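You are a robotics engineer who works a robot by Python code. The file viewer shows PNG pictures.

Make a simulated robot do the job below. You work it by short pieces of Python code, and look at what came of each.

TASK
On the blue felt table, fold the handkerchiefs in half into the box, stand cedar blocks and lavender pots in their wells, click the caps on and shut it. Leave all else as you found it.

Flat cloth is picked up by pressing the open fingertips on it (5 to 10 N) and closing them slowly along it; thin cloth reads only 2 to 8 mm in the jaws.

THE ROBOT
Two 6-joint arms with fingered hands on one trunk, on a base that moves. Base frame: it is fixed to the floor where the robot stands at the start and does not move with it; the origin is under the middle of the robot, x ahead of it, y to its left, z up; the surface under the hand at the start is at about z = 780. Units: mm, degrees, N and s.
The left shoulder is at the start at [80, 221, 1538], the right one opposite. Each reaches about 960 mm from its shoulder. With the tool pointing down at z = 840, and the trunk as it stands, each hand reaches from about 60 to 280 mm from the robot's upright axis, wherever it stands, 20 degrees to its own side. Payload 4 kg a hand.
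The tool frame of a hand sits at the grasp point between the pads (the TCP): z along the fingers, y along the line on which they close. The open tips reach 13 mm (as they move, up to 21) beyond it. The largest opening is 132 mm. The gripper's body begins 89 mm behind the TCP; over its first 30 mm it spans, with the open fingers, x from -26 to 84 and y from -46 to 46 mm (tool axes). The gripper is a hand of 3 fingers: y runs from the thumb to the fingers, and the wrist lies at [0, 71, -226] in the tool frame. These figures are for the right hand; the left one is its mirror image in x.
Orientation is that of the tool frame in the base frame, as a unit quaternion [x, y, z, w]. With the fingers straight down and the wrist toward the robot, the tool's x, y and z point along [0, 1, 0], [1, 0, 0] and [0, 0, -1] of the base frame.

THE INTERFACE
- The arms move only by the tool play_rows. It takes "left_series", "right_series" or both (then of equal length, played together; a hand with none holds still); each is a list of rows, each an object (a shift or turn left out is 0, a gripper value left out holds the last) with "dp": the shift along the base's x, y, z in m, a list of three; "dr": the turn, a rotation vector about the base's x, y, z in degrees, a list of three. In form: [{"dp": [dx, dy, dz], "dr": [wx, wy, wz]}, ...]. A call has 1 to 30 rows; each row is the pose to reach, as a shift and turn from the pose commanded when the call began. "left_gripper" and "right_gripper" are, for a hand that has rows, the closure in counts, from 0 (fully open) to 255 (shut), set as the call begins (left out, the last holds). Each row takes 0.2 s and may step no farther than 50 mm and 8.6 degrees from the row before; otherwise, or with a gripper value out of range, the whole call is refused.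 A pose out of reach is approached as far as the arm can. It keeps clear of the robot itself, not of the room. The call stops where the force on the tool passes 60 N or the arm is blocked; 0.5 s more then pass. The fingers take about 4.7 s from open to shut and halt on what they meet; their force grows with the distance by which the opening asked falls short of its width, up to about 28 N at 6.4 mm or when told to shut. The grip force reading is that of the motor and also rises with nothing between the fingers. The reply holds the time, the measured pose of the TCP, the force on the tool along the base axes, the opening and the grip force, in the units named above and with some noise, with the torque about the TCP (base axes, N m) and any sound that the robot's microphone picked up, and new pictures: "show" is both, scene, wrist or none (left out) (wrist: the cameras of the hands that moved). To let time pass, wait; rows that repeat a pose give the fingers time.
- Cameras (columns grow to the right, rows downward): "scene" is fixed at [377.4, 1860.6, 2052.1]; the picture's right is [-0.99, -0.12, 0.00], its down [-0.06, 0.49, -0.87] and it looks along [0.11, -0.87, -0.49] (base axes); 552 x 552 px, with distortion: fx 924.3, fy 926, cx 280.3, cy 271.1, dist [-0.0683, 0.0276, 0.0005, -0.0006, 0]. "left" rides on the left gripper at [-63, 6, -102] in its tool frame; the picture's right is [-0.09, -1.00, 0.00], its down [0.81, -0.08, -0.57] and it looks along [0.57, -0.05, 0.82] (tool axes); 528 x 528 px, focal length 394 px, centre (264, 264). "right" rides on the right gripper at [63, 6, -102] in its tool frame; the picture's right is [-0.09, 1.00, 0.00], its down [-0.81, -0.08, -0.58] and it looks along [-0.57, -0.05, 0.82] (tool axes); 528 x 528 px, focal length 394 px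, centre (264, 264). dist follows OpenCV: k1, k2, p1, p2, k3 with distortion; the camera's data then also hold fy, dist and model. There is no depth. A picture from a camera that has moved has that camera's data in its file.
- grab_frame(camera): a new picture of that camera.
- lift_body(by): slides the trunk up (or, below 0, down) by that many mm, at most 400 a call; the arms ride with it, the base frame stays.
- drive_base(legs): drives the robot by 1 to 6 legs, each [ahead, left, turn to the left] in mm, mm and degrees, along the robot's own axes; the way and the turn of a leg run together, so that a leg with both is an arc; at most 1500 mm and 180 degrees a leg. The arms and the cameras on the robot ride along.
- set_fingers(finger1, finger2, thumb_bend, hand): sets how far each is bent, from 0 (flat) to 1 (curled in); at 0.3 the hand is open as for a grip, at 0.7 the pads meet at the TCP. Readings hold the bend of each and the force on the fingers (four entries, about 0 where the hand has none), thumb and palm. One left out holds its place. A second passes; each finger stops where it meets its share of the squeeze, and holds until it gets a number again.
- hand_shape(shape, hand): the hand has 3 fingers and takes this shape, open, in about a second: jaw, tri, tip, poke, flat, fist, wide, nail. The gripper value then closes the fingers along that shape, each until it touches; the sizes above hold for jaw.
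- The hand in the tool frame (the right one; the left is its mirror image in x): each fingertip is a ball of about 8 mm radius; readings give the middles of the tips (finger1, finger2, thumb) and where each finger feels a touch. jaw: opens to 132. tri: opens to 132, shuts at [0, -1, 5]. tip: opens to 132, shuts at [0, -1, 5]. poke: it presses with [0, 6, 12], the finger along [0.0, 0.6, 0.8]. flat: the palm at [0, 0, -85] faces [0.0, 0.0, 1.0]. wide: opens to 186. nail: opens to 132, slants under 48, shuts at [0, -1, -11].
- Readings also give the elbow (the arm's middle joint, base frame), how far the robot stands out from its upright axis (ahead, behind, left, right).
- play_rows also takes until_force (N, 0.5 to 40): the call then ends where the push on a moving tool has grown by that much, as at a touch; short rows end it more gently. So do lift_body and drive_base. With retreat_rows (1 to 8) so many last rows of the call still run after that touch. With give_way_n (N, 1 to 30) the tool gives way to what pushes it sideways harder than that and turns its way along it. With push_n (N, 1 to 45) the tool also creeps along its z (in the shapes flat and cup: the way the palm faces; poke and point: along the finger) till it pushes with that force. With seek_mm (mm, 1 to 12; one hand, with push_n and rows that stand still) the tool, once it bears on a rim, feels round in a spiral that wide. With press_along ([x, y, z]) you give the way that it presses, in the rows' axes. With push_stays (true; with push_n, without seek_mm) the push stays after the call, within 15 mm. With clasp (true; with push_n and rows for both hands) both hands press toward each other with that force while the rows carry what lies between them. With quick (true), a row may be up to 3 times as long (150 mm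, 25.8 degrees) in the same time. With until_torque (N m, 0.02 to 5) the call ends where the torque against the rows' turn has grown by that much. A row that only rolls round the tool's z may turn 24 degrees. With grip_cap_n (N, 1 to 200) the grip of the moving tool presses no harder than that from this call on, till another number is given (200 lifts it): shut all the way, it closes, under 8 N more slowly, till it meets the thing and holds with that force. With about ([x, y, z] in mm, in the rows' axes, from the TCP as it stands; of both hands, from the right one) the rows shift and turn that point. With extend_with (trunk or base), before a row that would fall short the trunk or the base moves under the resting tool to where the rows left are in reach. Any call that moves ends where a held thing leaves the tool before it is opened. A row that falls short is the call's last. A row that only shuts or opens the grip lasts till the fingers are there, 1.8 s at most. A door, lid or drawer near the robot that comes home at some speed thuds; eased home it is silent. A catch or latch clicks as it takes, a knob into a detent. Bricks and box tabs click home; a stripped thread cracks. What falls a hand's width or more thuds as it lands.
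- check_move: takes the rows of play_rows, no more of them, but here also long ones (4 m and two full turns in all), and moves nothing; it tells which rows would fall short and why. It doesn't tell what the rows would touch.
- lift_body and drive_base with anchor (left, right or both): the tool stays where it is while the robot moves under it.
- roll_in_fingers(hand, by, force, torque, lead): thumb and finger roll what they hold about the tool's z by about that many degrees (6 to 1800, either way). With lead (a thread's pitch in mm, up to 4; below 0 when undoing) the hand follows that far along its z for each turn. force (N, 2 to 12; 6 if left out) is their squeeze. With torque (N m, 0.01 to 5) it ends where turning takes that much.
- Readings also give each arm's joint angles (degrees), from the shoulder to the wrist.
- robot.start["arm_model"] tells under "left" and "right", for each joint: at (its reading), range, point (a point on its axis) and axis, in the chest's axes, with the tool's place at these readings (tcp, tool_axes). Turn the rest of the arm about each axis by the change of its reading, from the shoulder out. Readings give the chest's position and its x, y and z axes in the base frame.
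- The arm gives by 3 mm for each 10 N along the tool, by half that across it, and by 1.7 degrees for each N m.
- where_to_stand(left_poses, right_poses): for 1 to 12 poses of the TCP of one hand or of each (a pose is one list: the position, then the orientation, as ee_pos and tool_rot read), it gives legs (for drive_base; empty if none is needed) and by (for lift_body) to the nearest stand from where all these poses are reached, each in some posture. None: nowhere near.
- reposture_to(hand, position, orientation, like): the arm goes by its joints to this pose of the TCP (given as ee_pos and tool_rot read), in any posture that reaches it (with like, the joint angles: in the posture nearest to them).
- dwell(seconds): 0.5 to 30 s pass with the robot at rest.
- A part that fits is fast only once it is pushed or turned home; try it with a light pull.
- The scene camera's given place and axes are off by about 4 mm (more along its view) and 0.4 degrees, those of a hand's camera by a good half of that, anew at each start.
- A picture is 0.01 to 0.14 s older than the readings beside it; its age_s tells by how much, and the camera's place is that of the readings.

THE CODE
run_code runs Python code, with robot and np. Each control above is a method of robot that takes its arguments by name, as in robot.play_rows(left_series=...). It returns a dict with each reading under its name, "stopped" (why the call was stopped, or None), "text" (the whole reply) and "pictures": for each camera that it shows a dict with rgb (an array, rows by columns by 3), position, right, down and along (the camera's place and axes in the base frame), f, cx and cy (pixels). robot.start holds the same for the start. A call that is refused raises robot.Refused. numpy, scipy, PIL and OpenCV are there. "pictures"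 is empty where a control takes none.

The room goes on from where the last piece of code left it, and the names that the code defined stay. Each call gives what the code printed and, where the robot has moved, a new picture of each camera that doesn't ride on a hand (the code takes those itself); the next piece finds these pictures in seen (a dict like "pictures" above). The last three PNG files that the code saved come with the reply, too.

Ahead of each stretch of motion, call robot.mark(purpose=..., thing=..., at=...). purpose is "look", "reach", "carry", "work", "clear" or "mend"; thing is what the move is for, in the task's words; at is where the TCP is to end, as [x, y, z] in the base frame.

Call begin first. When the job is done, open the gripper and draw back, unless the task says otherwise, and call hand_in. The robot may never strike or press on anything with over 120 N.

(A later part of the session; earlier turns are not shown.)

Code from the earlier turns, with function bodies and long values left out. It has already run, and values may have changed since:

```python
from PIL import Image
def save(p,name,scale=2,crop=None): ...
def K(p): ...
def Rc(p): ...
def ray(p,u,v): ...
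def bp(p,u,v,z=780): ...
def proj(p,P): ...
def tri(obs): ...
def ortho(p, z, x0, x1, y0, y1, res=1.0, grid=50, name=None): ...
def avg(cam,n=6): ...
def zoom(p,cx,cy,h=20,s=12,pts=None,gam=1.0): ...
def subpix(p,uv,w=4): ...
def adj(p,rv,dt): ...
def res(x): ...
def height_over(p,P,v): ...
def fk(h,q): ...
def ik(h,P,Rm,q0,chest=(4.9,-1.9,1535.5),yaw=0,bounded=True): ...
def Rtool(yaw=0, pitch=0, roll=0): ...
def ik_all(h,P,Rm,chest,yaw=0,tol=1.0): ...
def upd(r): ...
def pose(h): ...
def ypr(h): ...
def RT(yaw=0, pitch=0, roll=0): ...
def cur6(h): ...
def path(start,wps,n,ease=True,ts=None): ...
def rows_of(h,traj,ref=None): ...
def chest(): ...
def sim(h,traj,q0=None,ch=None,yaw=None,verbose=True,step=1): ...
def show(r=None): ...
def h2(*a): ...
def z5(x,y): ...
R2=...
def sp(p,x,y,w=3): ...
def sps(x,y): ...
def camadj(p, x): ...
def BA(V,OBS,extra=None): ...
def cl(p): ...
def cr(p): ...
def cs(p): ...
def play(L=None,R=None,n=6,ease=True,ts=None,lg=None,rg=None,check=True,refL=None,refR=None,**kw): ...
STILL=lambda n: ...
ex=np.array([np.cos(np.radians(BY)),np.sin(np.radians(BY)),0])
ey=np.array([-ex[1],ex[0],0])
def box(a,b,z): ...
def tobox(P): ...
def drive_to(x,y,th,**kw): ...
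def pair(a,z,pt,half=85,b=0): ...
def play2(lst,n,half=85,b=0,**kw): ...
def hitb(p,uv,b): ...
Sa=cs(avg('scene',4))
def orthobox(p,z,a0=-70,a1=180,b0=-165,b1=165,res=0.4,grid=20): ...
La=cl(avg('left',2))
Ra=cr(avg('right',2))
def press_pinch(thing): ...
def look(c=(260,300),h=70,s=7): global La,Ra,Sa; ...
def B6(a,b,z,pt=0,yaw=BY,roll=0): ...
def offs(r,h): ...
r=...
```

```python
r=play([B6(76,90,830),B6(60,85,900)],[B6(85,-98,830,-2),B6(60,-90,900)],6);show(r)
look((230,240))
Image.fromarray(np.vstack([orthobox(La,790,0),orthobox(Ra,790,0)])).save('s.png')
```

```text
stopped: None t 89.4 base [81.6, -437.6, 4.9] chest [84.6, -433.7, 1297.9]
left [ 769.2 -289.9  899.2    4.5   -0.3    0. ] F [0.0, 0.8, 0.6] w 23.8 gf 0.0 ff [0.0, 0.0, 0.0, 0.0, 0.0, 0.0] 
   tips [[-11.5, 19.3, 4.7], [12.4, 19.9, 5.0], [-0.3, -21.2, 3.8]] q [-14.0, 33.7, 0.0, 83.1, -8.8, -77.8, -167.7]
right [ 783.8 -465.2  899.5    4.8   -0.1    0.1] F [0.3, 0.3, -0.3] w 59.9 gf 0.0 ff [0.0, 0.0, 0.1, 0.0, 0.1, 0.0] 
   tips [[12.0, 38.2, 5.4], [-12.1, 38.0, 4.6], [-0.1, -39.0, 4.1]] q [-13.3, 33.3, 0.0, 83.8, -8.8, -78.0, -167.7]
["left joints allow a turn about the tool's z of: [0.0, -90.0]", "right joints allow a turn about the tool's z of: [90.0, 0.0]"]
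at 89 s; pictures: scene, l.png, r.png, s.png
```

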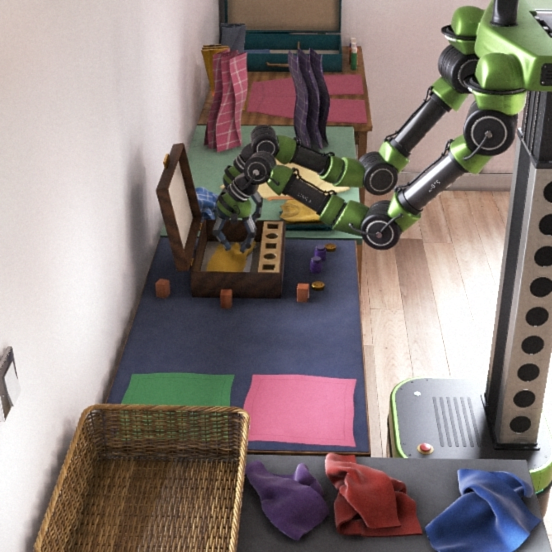

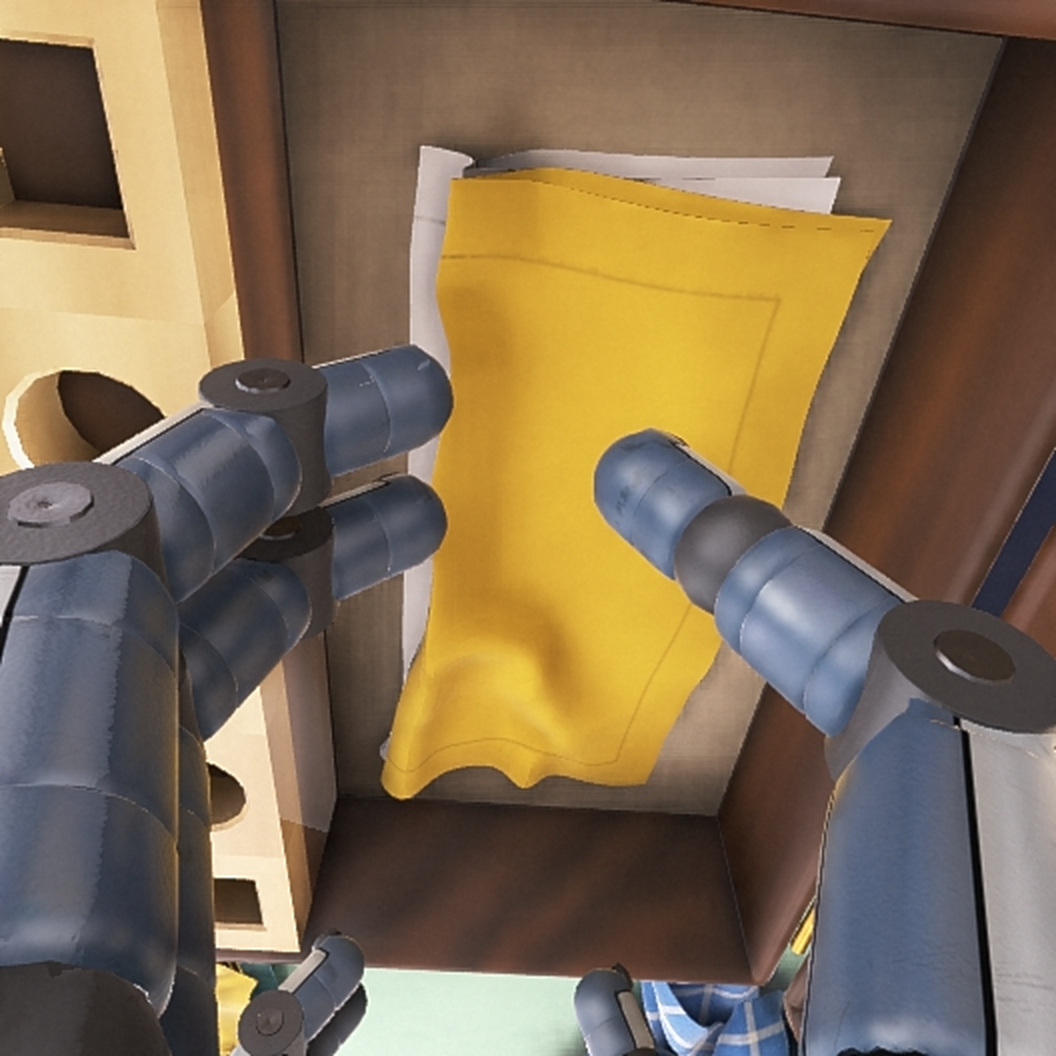

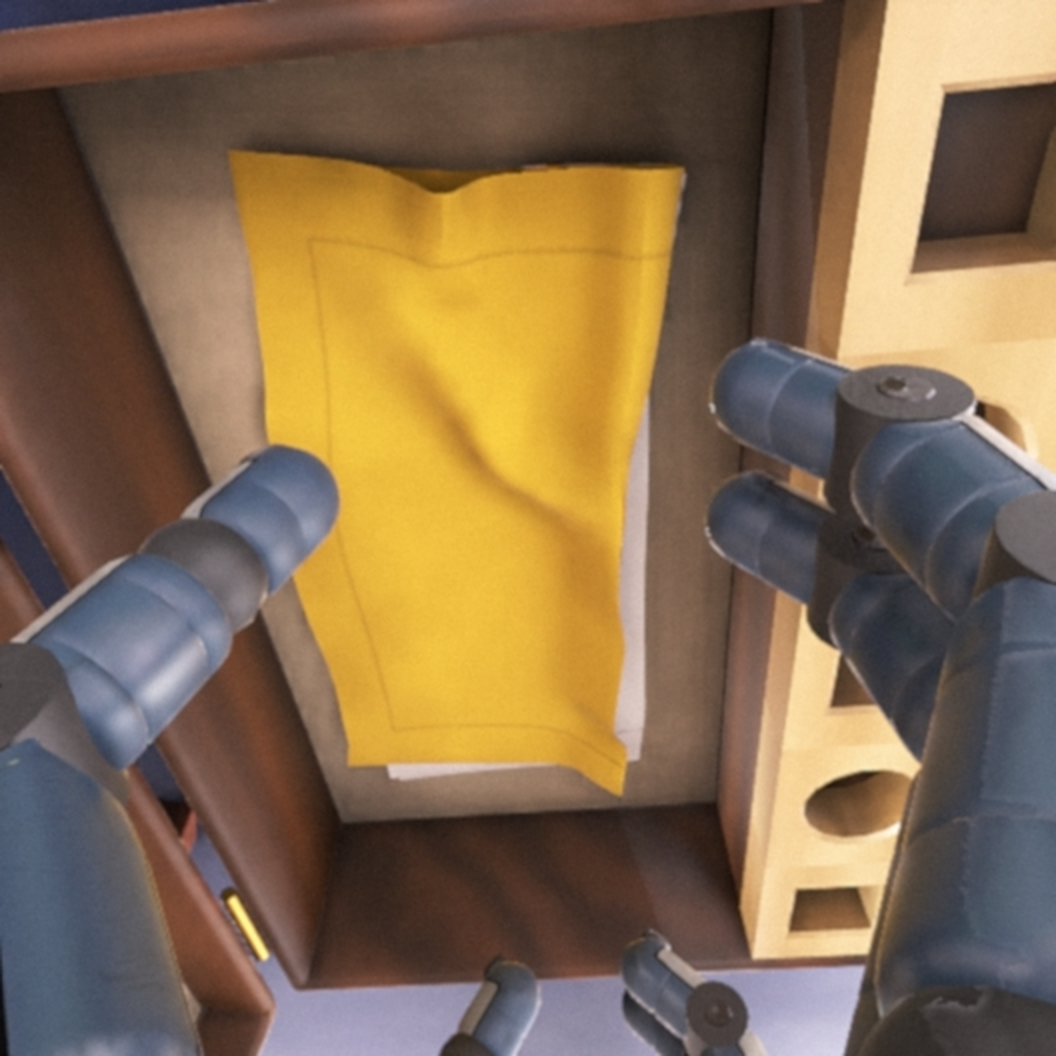

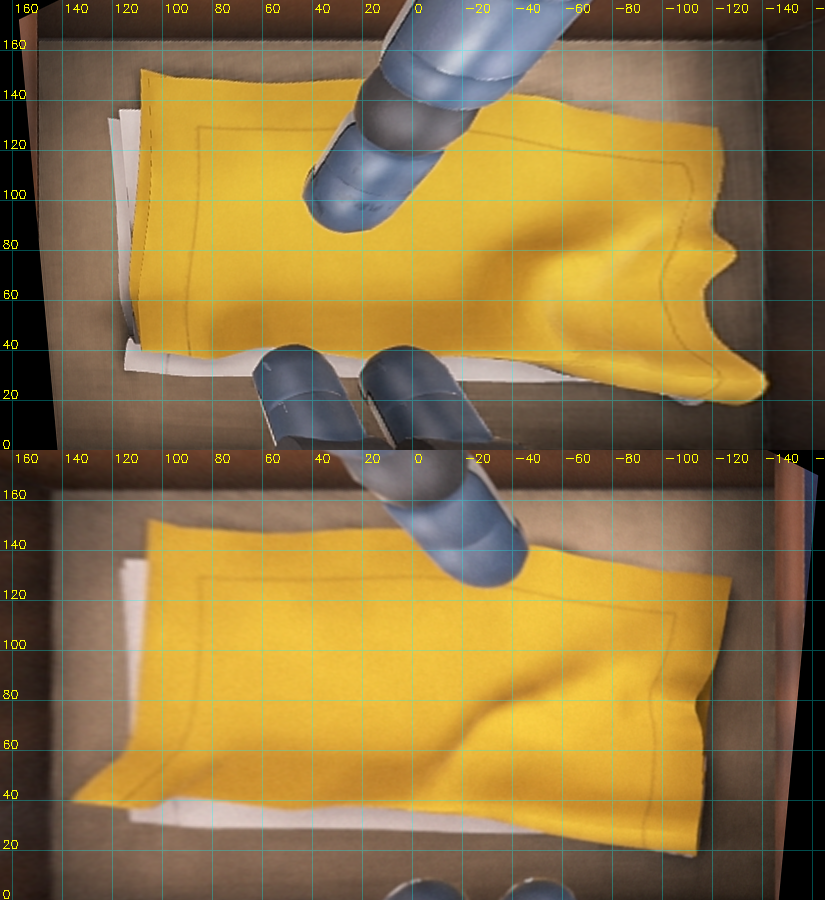

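```python
R2c=cr(R2)
print('foot',bp(R2c,*h2(870,352),0),bp(R2c,*h2(857,355),0),bp(R2c,*h2(885,357),0))
Image.fromarray(zoom(R2c,460,200,68,8,gam=0.7)).save('r.png')
Image.fromarray(zoom(Sa,470,450,82,7,gam=0.8)).save('s.png')
for z in (200,250,280):
    print(z,[ (bp(Sa,*uv,z)[:2]-[81.6,-437.6])@np.array([ex[:2],ey[:2]]).T for uv in [(391,420),(389,440),(440,378),(470,379),(425,447)]])
for z in (790,800):print('grey edge',z,bp(Sa,527,461,z),bp(Sa,372,458,z),bp(R2c,*h2(860,778),z),bp(R2c,*h2(400,832),z))
print('grey table',tri([(R2c,*h2(710,812)),(Sa,326,454)]))
```

```text
foot [ 73.6 365.9   0. ] [ 93.5 368.7   0. ] [ 48.7 377.2   0. ]
200 [array([234.6, -55.8]), array([246.9,  42. ]), array([  54.7, -285.3]), array([ -46.1, -282.4]), array([139.1,  71.7])]
250 [array([241.4,   6.8]), array([253.4, 101.9]), array([  66.3, -216.5]), array([ -31.8, -213.7]), array([148.5, 130.9])]
280 [array([245.5,  44.4]), array([257.2, 137.9]), array([  73.3, -175.2]), array([ -23.2, -172.4]), array([154.1, 166.4])]
grey edge 790 [ 60.2 371.8 790. ] [375.3 396.9 790. ] [352.8 360.2 790. ] [731.2 391.2 790. ]
grey edge 800 [ 62.7 383.5 800. ] [375.4 408.5 800. ] [357.9 346.3 800. ] [726.7 376.5 800. ]
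grey table (array([469.9, 393.8, 788.7]), [array([0.1, 0.1]), array([-0.1, -0. ])])
at 89 s; pictures: r.png, s.png
```

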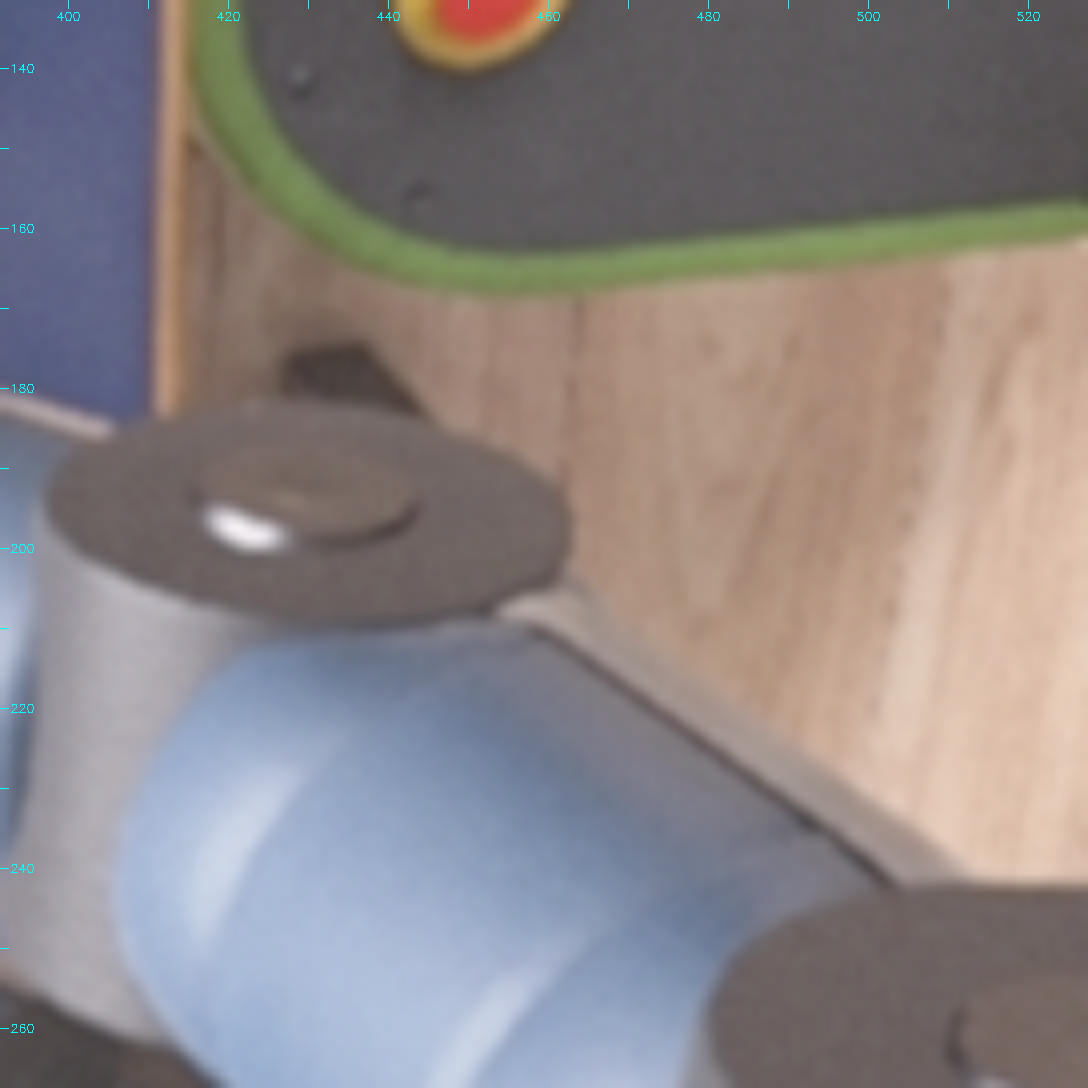

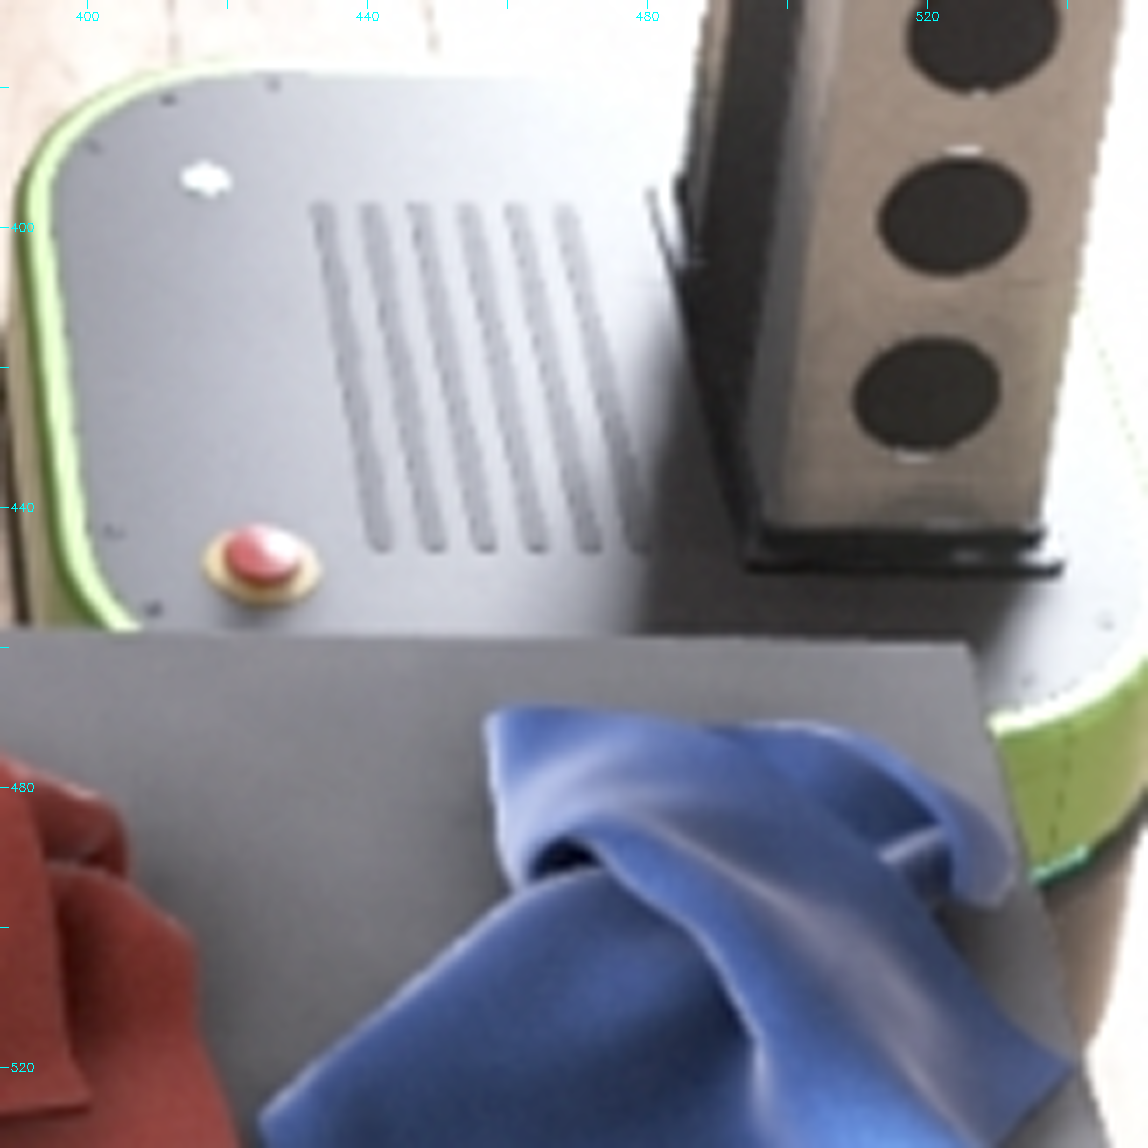

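```python
for nm,b,L,R in [('pink',(20,88,4.7),[(538,326,795,2,0,0),(538,326,795,7,0,0),(538,326,795,9,0,0),(538,326,795,2,0,3),(538,326,795,2,0,-3),(560,300,870,8,0,0),(640,240,988,4.7,8,0)],[(544.5,132,795,2,0,0),(654,46,988,4.7,8,0)]),
                 ('green',(100,92,4.7),[(808,335,795,4,0,0),(808,335,795,8,0,0),(808,335,795,5,0,3),(808,335,795,5,0,-3),(800,315,870,8,0,0),(780,250,988,4.7,8,0)],[(824,160,795,4,0,0),(794,70,988,4.7,8,0)])]:
    print(nm)
    sim('left',np.array(L,float),ch=np.array([b[0]+3,b[1],1296]),yaw=b[2]);sim('right',np.array(R,float),ch=np.array([b[0]+3,b[1],1296]),yaw=b[2])
```

```text
pink
left
[[ 538  326  795    2    0    0   -6    3  110   -6  -72 -172   20]
 [ 538  326  795    7    0    0   -5    3  110   -6  -73 -172    4]
 [ 538  326  795    9    0    0   -5    3  110   -6  -73 -171    0]
 [ 538  326  795    2    0    3   -8    3  109  -10  -72 -172   19]
 [ 538  326  795    2    0   -3   -5    3  110   -3  -72 -172   21]
 [ 560  300  870    8    0    0   -8   11  113   -7  -85 -170    0]
 [ 640  240  988    5    8    0  -15   27  110  -11  -90 -170    0]]
right
[[ 544  132  795    2    0    0  -31   10  100  -21  -77 -148    0]
 [ 654   46  988    5    8    0  -16   27  110  -11  -90 -169    0]]
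green
left
[[ 808  335  795    4    0    0   -5   33   67   -6  -60 -172   12]
 [ 808  335  795    8    0    0   -4   33   67   -6  -60 -171    0]
 [ 808  335  795    5    0    3   -6   33   66   -9  -60 -172    7]
 [ 808  335  795    5    0   -3   -4   32   67   -3  -60 -172   10]
 [ 800  315  870    8    0    0   -6   33   78   -6  -72 -171    0]
 [ 780  250  988    5    8    0  -13   34   97  -10  -84 -170    0]]
right
[[ 824  160  795    4    0    0  -22   42   51  -17  -56 -153    0]
 [ 794   70  988    5    8    0  -15   34   96  -11  -83 -168    0]]
at 89 s; pictures: none, as the robot has not moved
```

```python
robot.mark(purpose='reach',thing='pink handkerchief',at=[538,325,795])
r=drive_to(20,88,4.7);show(r)
La=cl(avg('left',2));Ra=cr(avg('right',2));save(La,'l.png');save(Ra,'r.png')
Lg=La;Rg=Ra
Image.fromarray(np.hstack([ortho(La,778,400,980,80,420,0.6,20),ortho(Ra,778,400,980,80,420,0.6,20)])).save('s.png')
```

```text
stopped: stopped in leg 1: the robot was blocked (the scanner: something stands in the base's way); the commanded pose is now the measured one t 96.8 base [15.8, 65.5, 4.6] chest [25.2, 67.2, 1298.0]
left [710.3 209.5 899.5   4.3  -0.3   0. ] F [-0.4, 1.0, 0.6] w 23.8 gf 0.1 ff [0.0, 0.1, 0.0, 0.1, 0.0, 0.0] 
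   tips [[-11.5, 19.3, 4.7], [12.4, 19.9, 5.0], [-0.3, -21.2, 3.8]] q [-14.0, 33.8, 0.0, 83.0, -8.7, -77.8, -167.7]
right [724.3  34.3 899.9   4.6  -0.2   0.1] F [0.2, 0.1, 0.0] w 59.9 gf 0.1 ff [0.0, 0.0, 0.0, 0.1, 0.0, 0.1] 
   tips [[12.0, 38.2, 5.4], [-12.1, 38.0, 4.6], [-0.1, -39.0, 4.1]] q [-13.4, 33.4, 0.0, 83.8, -8.8, -78.1, -167.7]
['stops so far: 1', "stopped in leg 1: the robot was blocked (the scanner: something stands in the base's way); the commanded pose is now the measured one"]
at 97 s; pictures: scene, l.png, r.png, s.png
```

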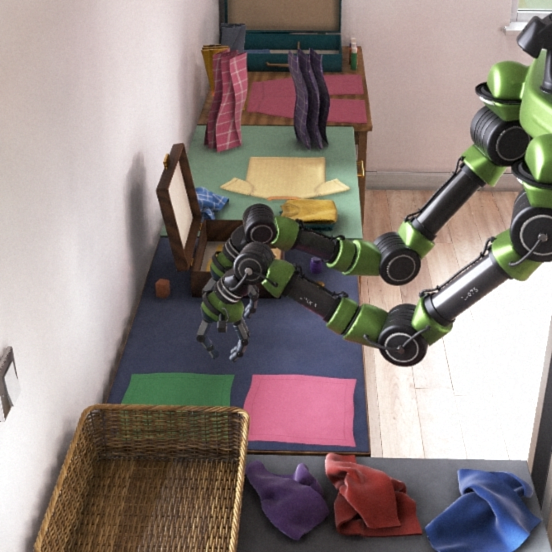

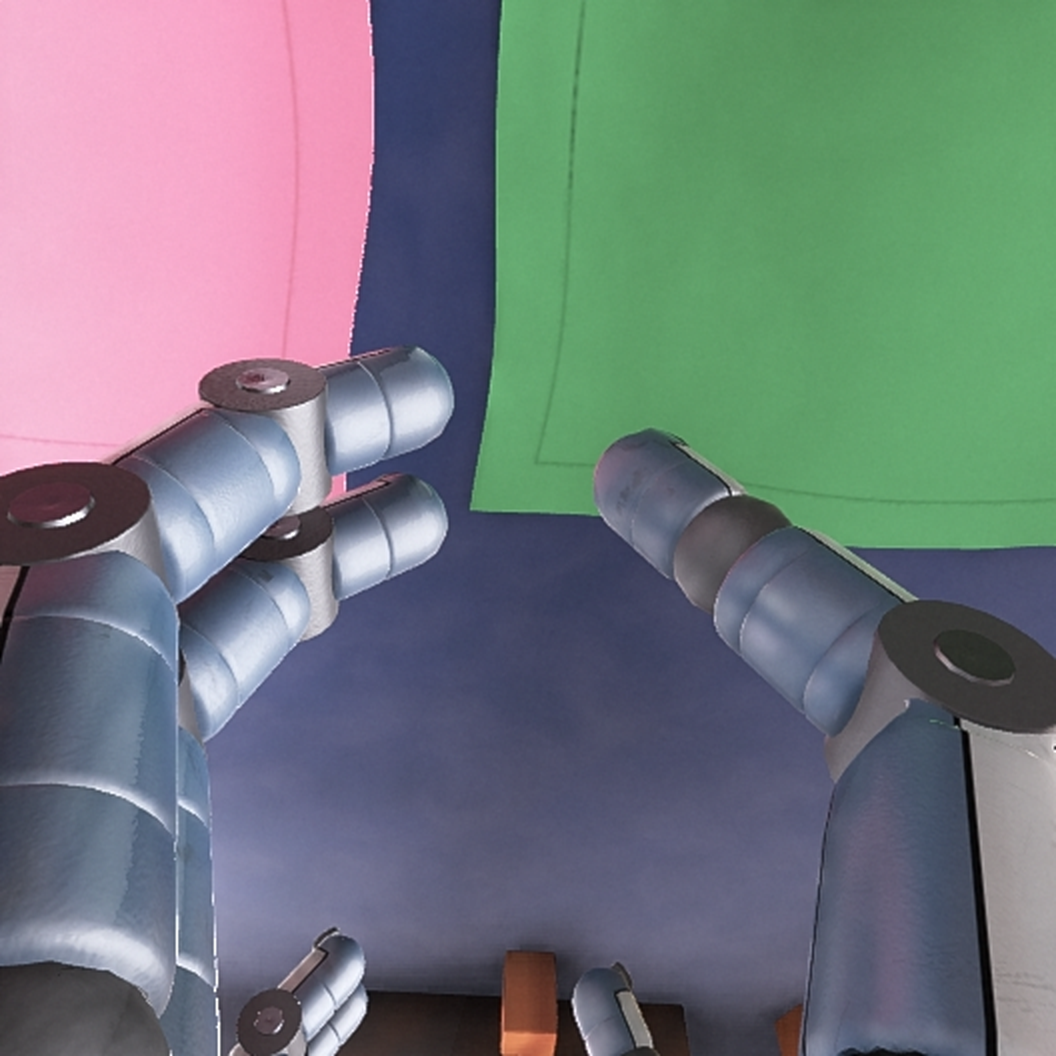

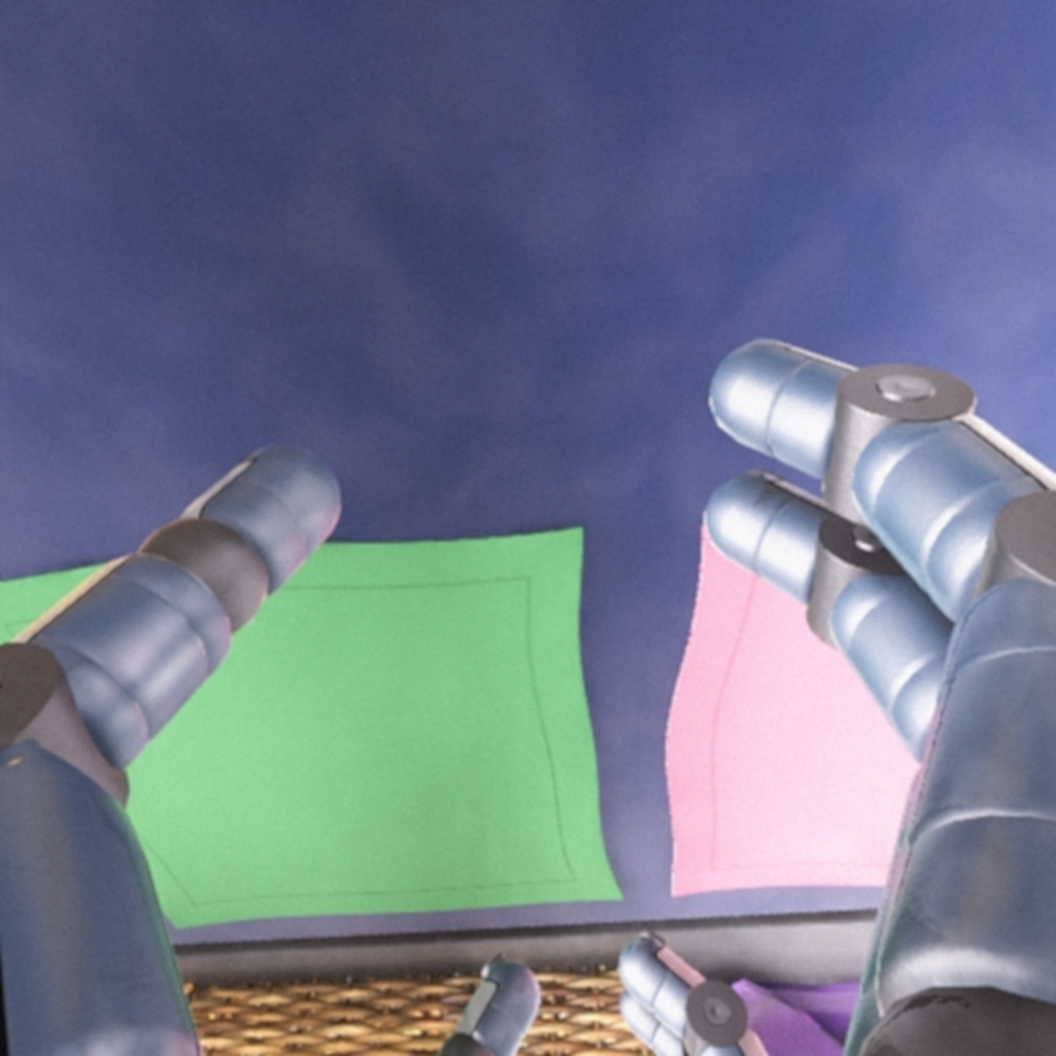

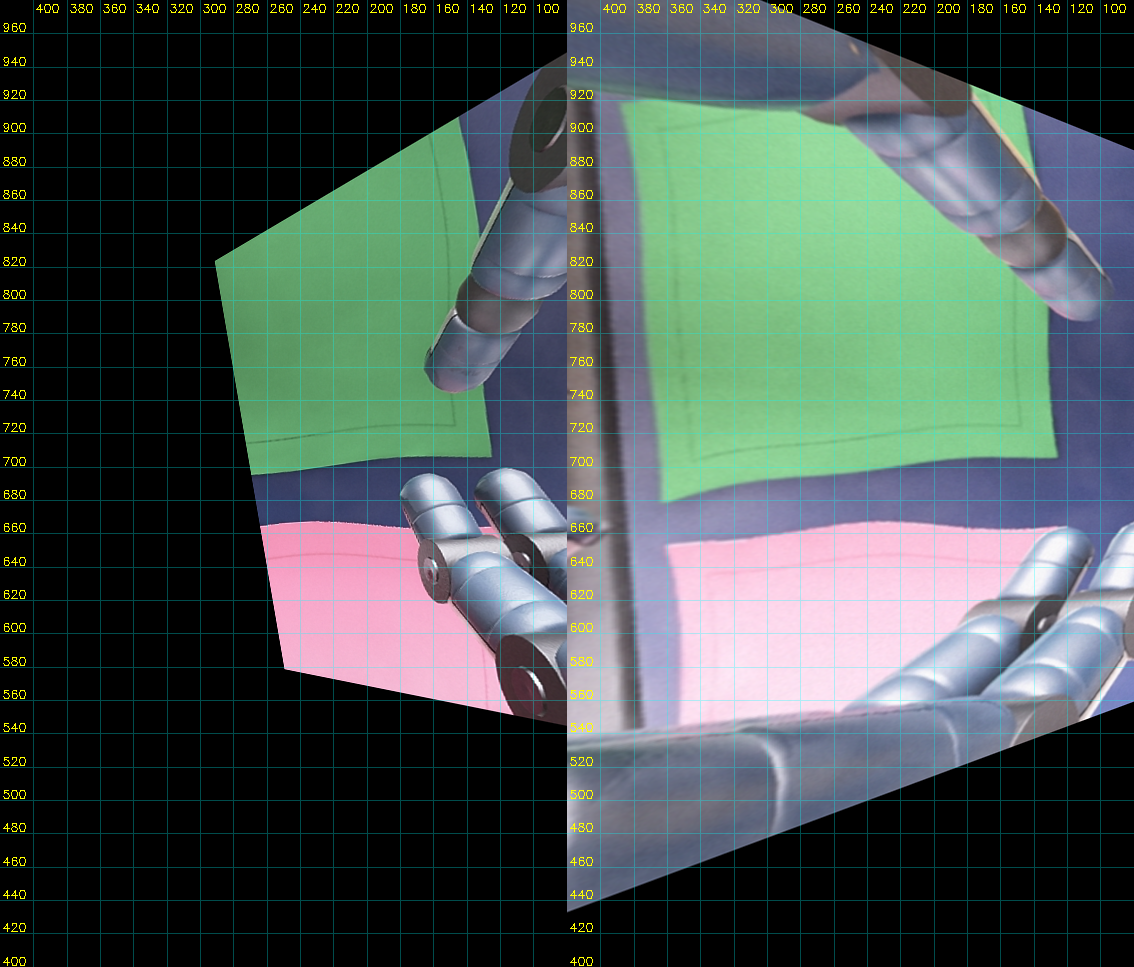

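```python
sim('left',np.array([(538,320,795,y,0,0) for y in (9,10,11,12,13)]+[(550,310,850,12,0,0),(560,290,880,11,0,0),(640,222,988,4.7,8,0)],float))
sim('right',np.array([(544.5,134,795,3,0,0),(654,36,988,4.7,8,0)],float))
```

```text
left
[[ 538  320  795    9    0    0   -3    3  110   -6  -73 -172    4]
 [ 538  320  795   10    0    0   -3    3  110   -6  -73 -172    1]
 [ 538  320  795   11    0    0   -3    3  110   -6  -73 -171    0]
 [ 538  320  795   12    0    0   -3    3  110   -7  -73 -170    0]
 [ 538  320  795   13    0    0   -3    3  110   -8  -73 -169    0]
 [ 550  310  850   12    0    0   -5    7  114   -8  -82 -170    0]
 [ 560  290  880   11    0    0   -7   11  115   -9  -87 -169    0]
 [ 640  222  988    5    8    0  -15   27  110  -11  -90 -170    0]]
right
[[ 544  134  795    3    0    0  -33   12   98  -22  -77 -147    0]
 [ 654   36  988    5    8    0  -17   27  109  -12  -90 -168    0]]
at 97 s; pictures: none, as the robot has not moved
```

```python
r=play([(600,285,880,10,0,0),(540,318,835,11.5,0,0),(538.5,320,797,11,-0.8,0)],[(610,100,880,4,0,0),(546,132,835,3,0,0),(544.5,134,797,3,-0.7,0)],11,lg=193,rg=193);show(r)
r=press_pinch('pink handkerchief')
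look((300,370))
```

```text
stopped: None t 100.4 base [15.8, 65.5, 4.6] chest [23.5, 67.8, 1298.0]
left [538.4 319.9 797.7  10.9  -0.8  -0.1] F [-0.1, 0.6, 0.9] w 32.4 gf 0.0 ff [0.0, 0.0, 0.1, 0.0, 0.0, 0.0] 
   tips [[-11.6, 23.6, 4.7], [11.5, 23.7, 4.6], [0.6, -25.3, 4.1]] q [-2.9, 3.2, 0.0, 110.0, -5.8, -74.2, -171.5]
right [543.9 134.1 797.2   3.   -0.6  -0.2] F [0.1, 0.3, 0.3] w 32.4 gf 0.0 ff [0.0, 0.1, 0.0, 0.0, 0.0, 0.0] 
   tips [[11.9, 24.1, 5.1], [-12.4, 23.7, 5.3], [-0.1, -24.9, 3.9]] q [-33.2, 12.2, 0.0, 98.4, -22.1, -77.6, -146.7]
["left joints allow a turn about the tool's z of: [0.0, -90.0]", "right joints allow a turn about the tool's z of: [70.0, -20.0]", 'stops so far: 1']
press [-1.3, 2.5, 9.6] [-1.0, -0.8, 12.1] {'left': np.float64(6.498974093808218), 'right': np.float64(-4.253771860620054)} [539.1, 320.1, 794.5] [544.2, 134.5, 794.7] [-0.09, -0.07, 0.01] [-0.02, 0.05, -0.01]
stopped: None t 105.9 base [15.8, 65.5, 4.6] chest [22.0, 67.4, 1298.0]
left [539.5 319.1 794.8  10.9  -0.5  -0.3] F [1.2, 0.2, 7.6] w 0.0 gf 28.1 ff [0.0, 0.0, 0.0, 0.0, 0.0, 0.1] 
   tips [[-11.8, 13.0, 3.8], [11.8, 8.1, 4.7], [-0.7, -4.3, 4.4]] q [-2.9, 3.1, 0.0, 109.3, -5.7, -73.3, -171.3]
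right [543.8 134.3 792.    3.1  -0.4  -0.1] F [-0.4, 1.2, 7.9] w 9.2 gf 27.8 ff [0.1, 0.0, 0.0, 0.0, 1.0, 0.0] 
   tips [[11.4, 0.2, 2.0], [-12.3, 1.7, 3.0], [-0.1, -13.5, 1.3]] q [-33.2, 12.0, 0.0, 97.6, -22.1, -76.5, -146.4]
['left_mean force: [1.12, 0.17, 7.48]', 'right_mean force: [-0.46, 1.22, 7.78]', 'right_touch: [-, -, [-1.9, -13.9, 11.8]]', "left joints allow a turn about the tool's z of: [0.0, -90.0]", "right joints allow a turn about the tool's z of: [70.0, -20.0]", 'stops so far: 1']
at 106 s; pictures: scene, l.png, r.png, s.png
```

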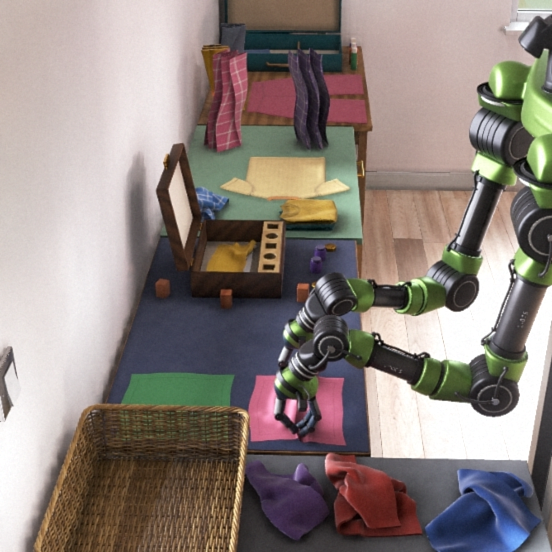

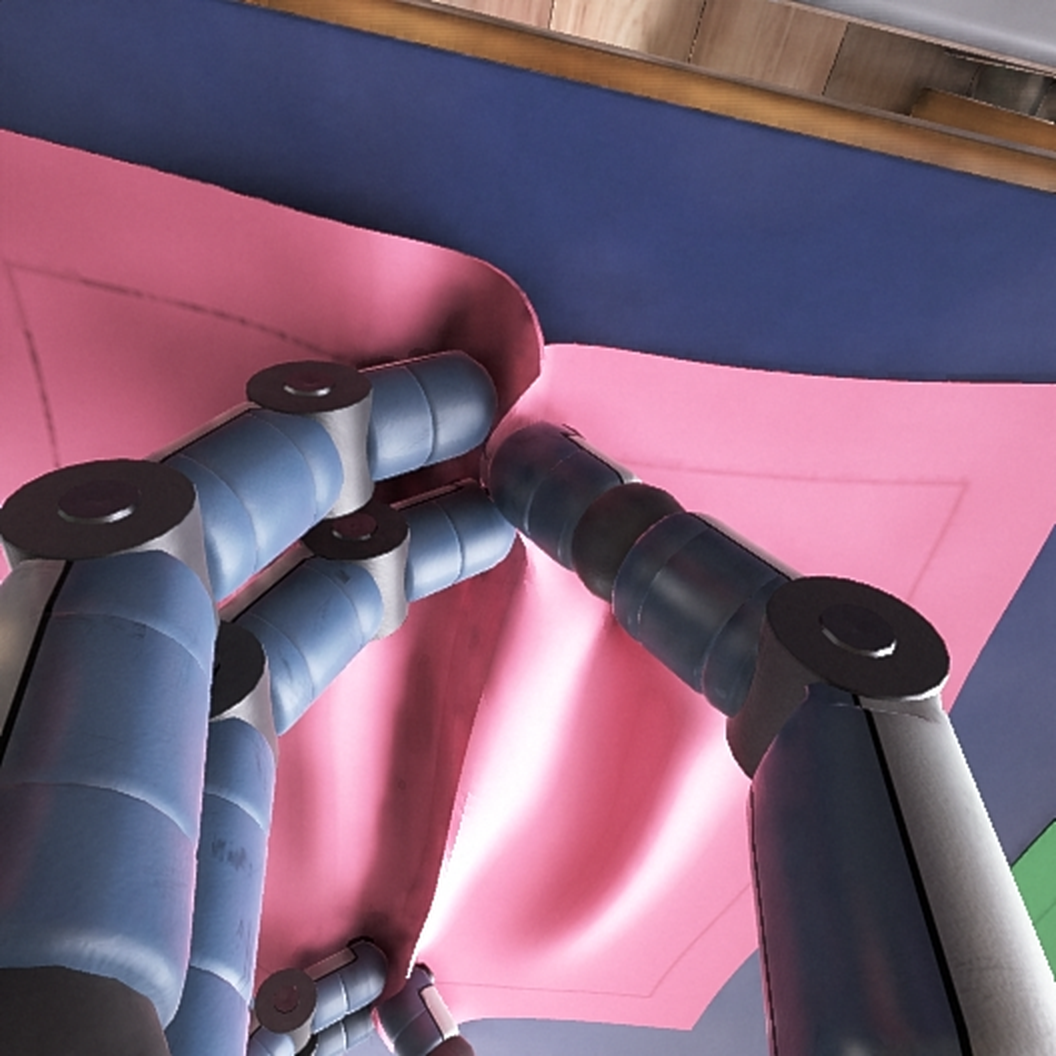

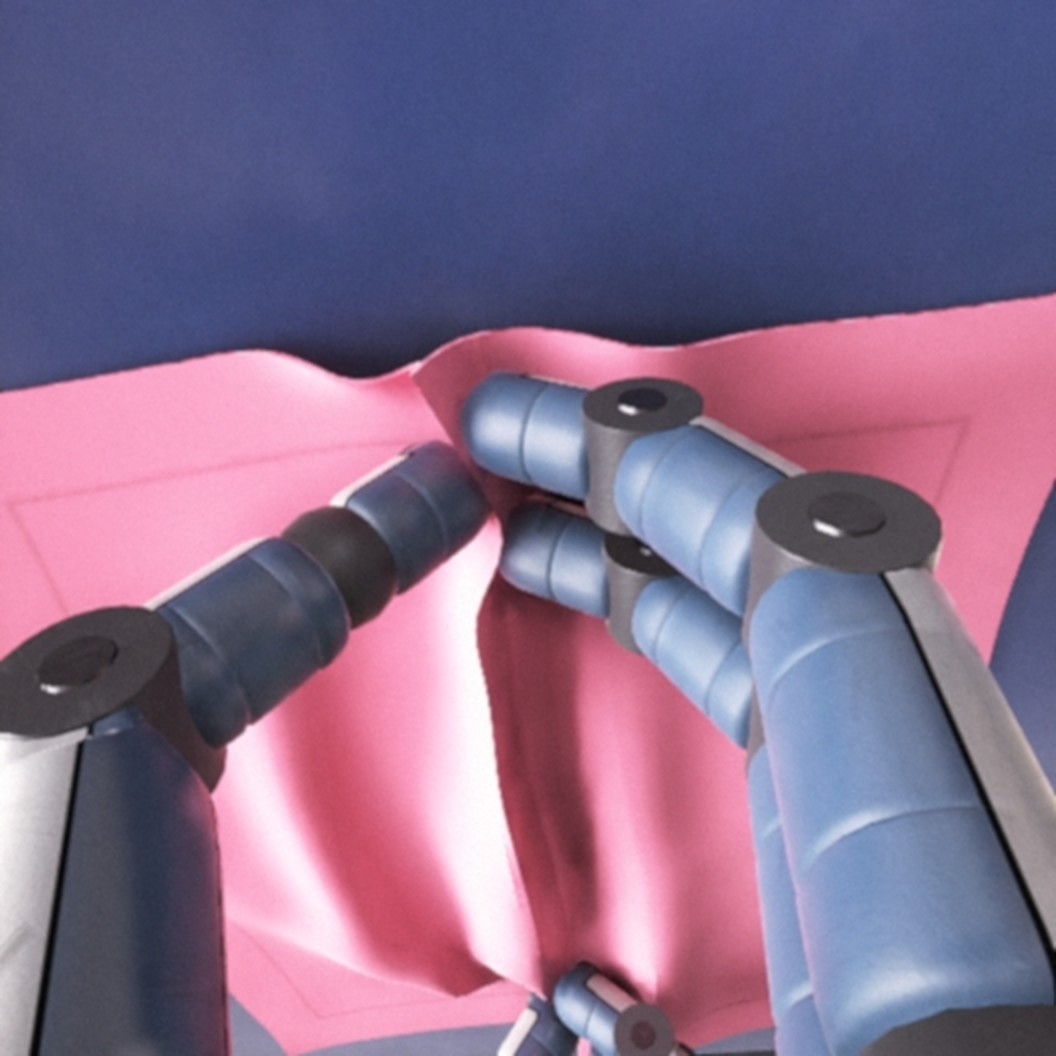

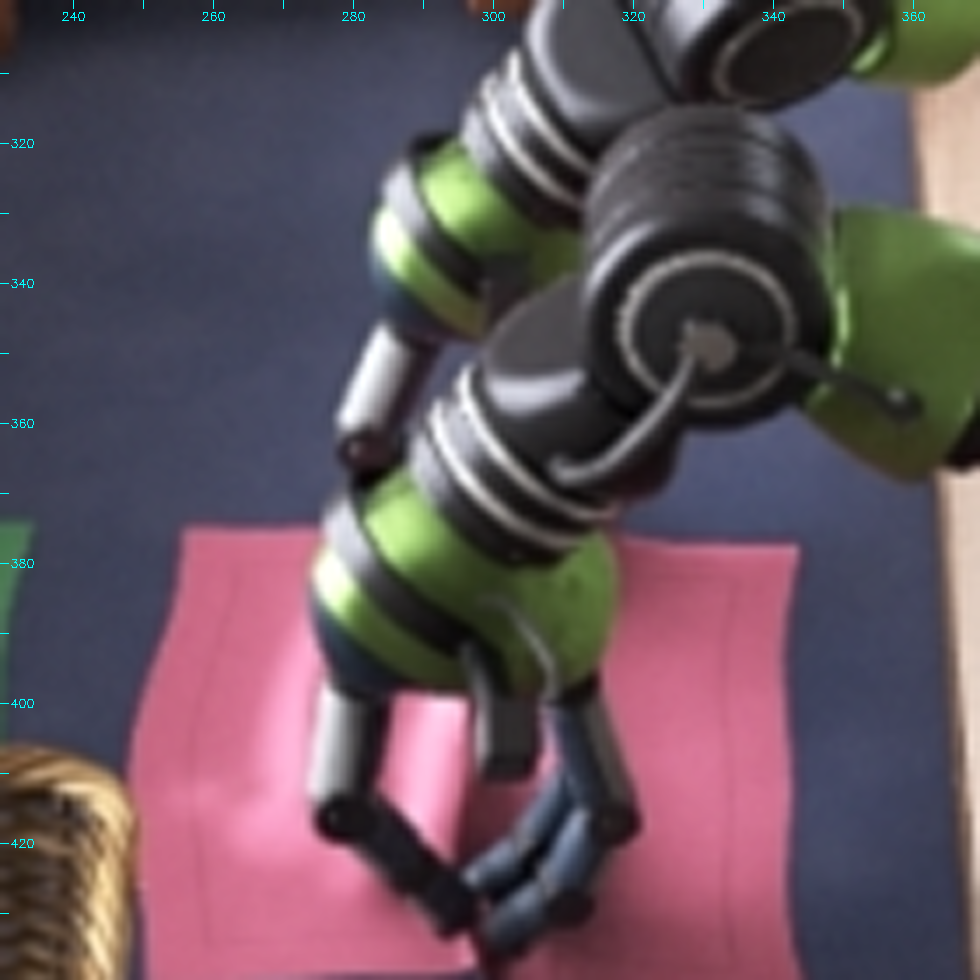

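```python
robot.mark(purpose='carry',thing='pink handkerchief',at=[700,215,988])
r=play([(541,313,850,11.5,0,0),(570,288,915,10,2,0),(695,214,988,4.7,8,0)],[(548,128,850,4,0,0),(579,103,915,4.5,2,0),(710,29.5,988,4.7,8,0)],14);show(r)
look((245,330))
```

```text
stopped: None t 109.3 base [15.8, 65.5, 4.6] chest [25.1, 67.2, 1297.9]
left [694.2 213.3 984.1   5.    7.6   0.1] F [0.7, -2.1, 0.7] w 0.0 gf 28.2 ff [0.0, 0.1, 0.0, 0.0, 0.1, 0.1] 
   tips [[-12.3, 10.0, 3.1], [11.9, 6.7, 4.7], [0.0, -2.4, 2.8]] q [-14.8, 32.7, 0.0, 98.6, -11.2, -84.7, -168.8]
right [709.6  30.1 983.7   4.9   7.5   0.2] F [-0.5, 3.5, -0.7] w 7.3 gf 27.9 ff [0.2, 0.0, 0.1, 0.0, 0.0, 0.0] 
   tips [[12.0, -1.1, 1.7], [-12.1, 0.1, 2.5], [-0.2, -13.1, 0.8]] q [-14.1, 32.6, 0.0, 98.9, -10.3, -84.7, -169.3]
["left joints allow a turn about the tool's z of: [0.0, -80.0]", "right joints allow a turn about the tool's z of: [80.0, 0.0]", 'stops so far: 1']
at 110 s; pictures: scene, l.png, r.png, s.png
```

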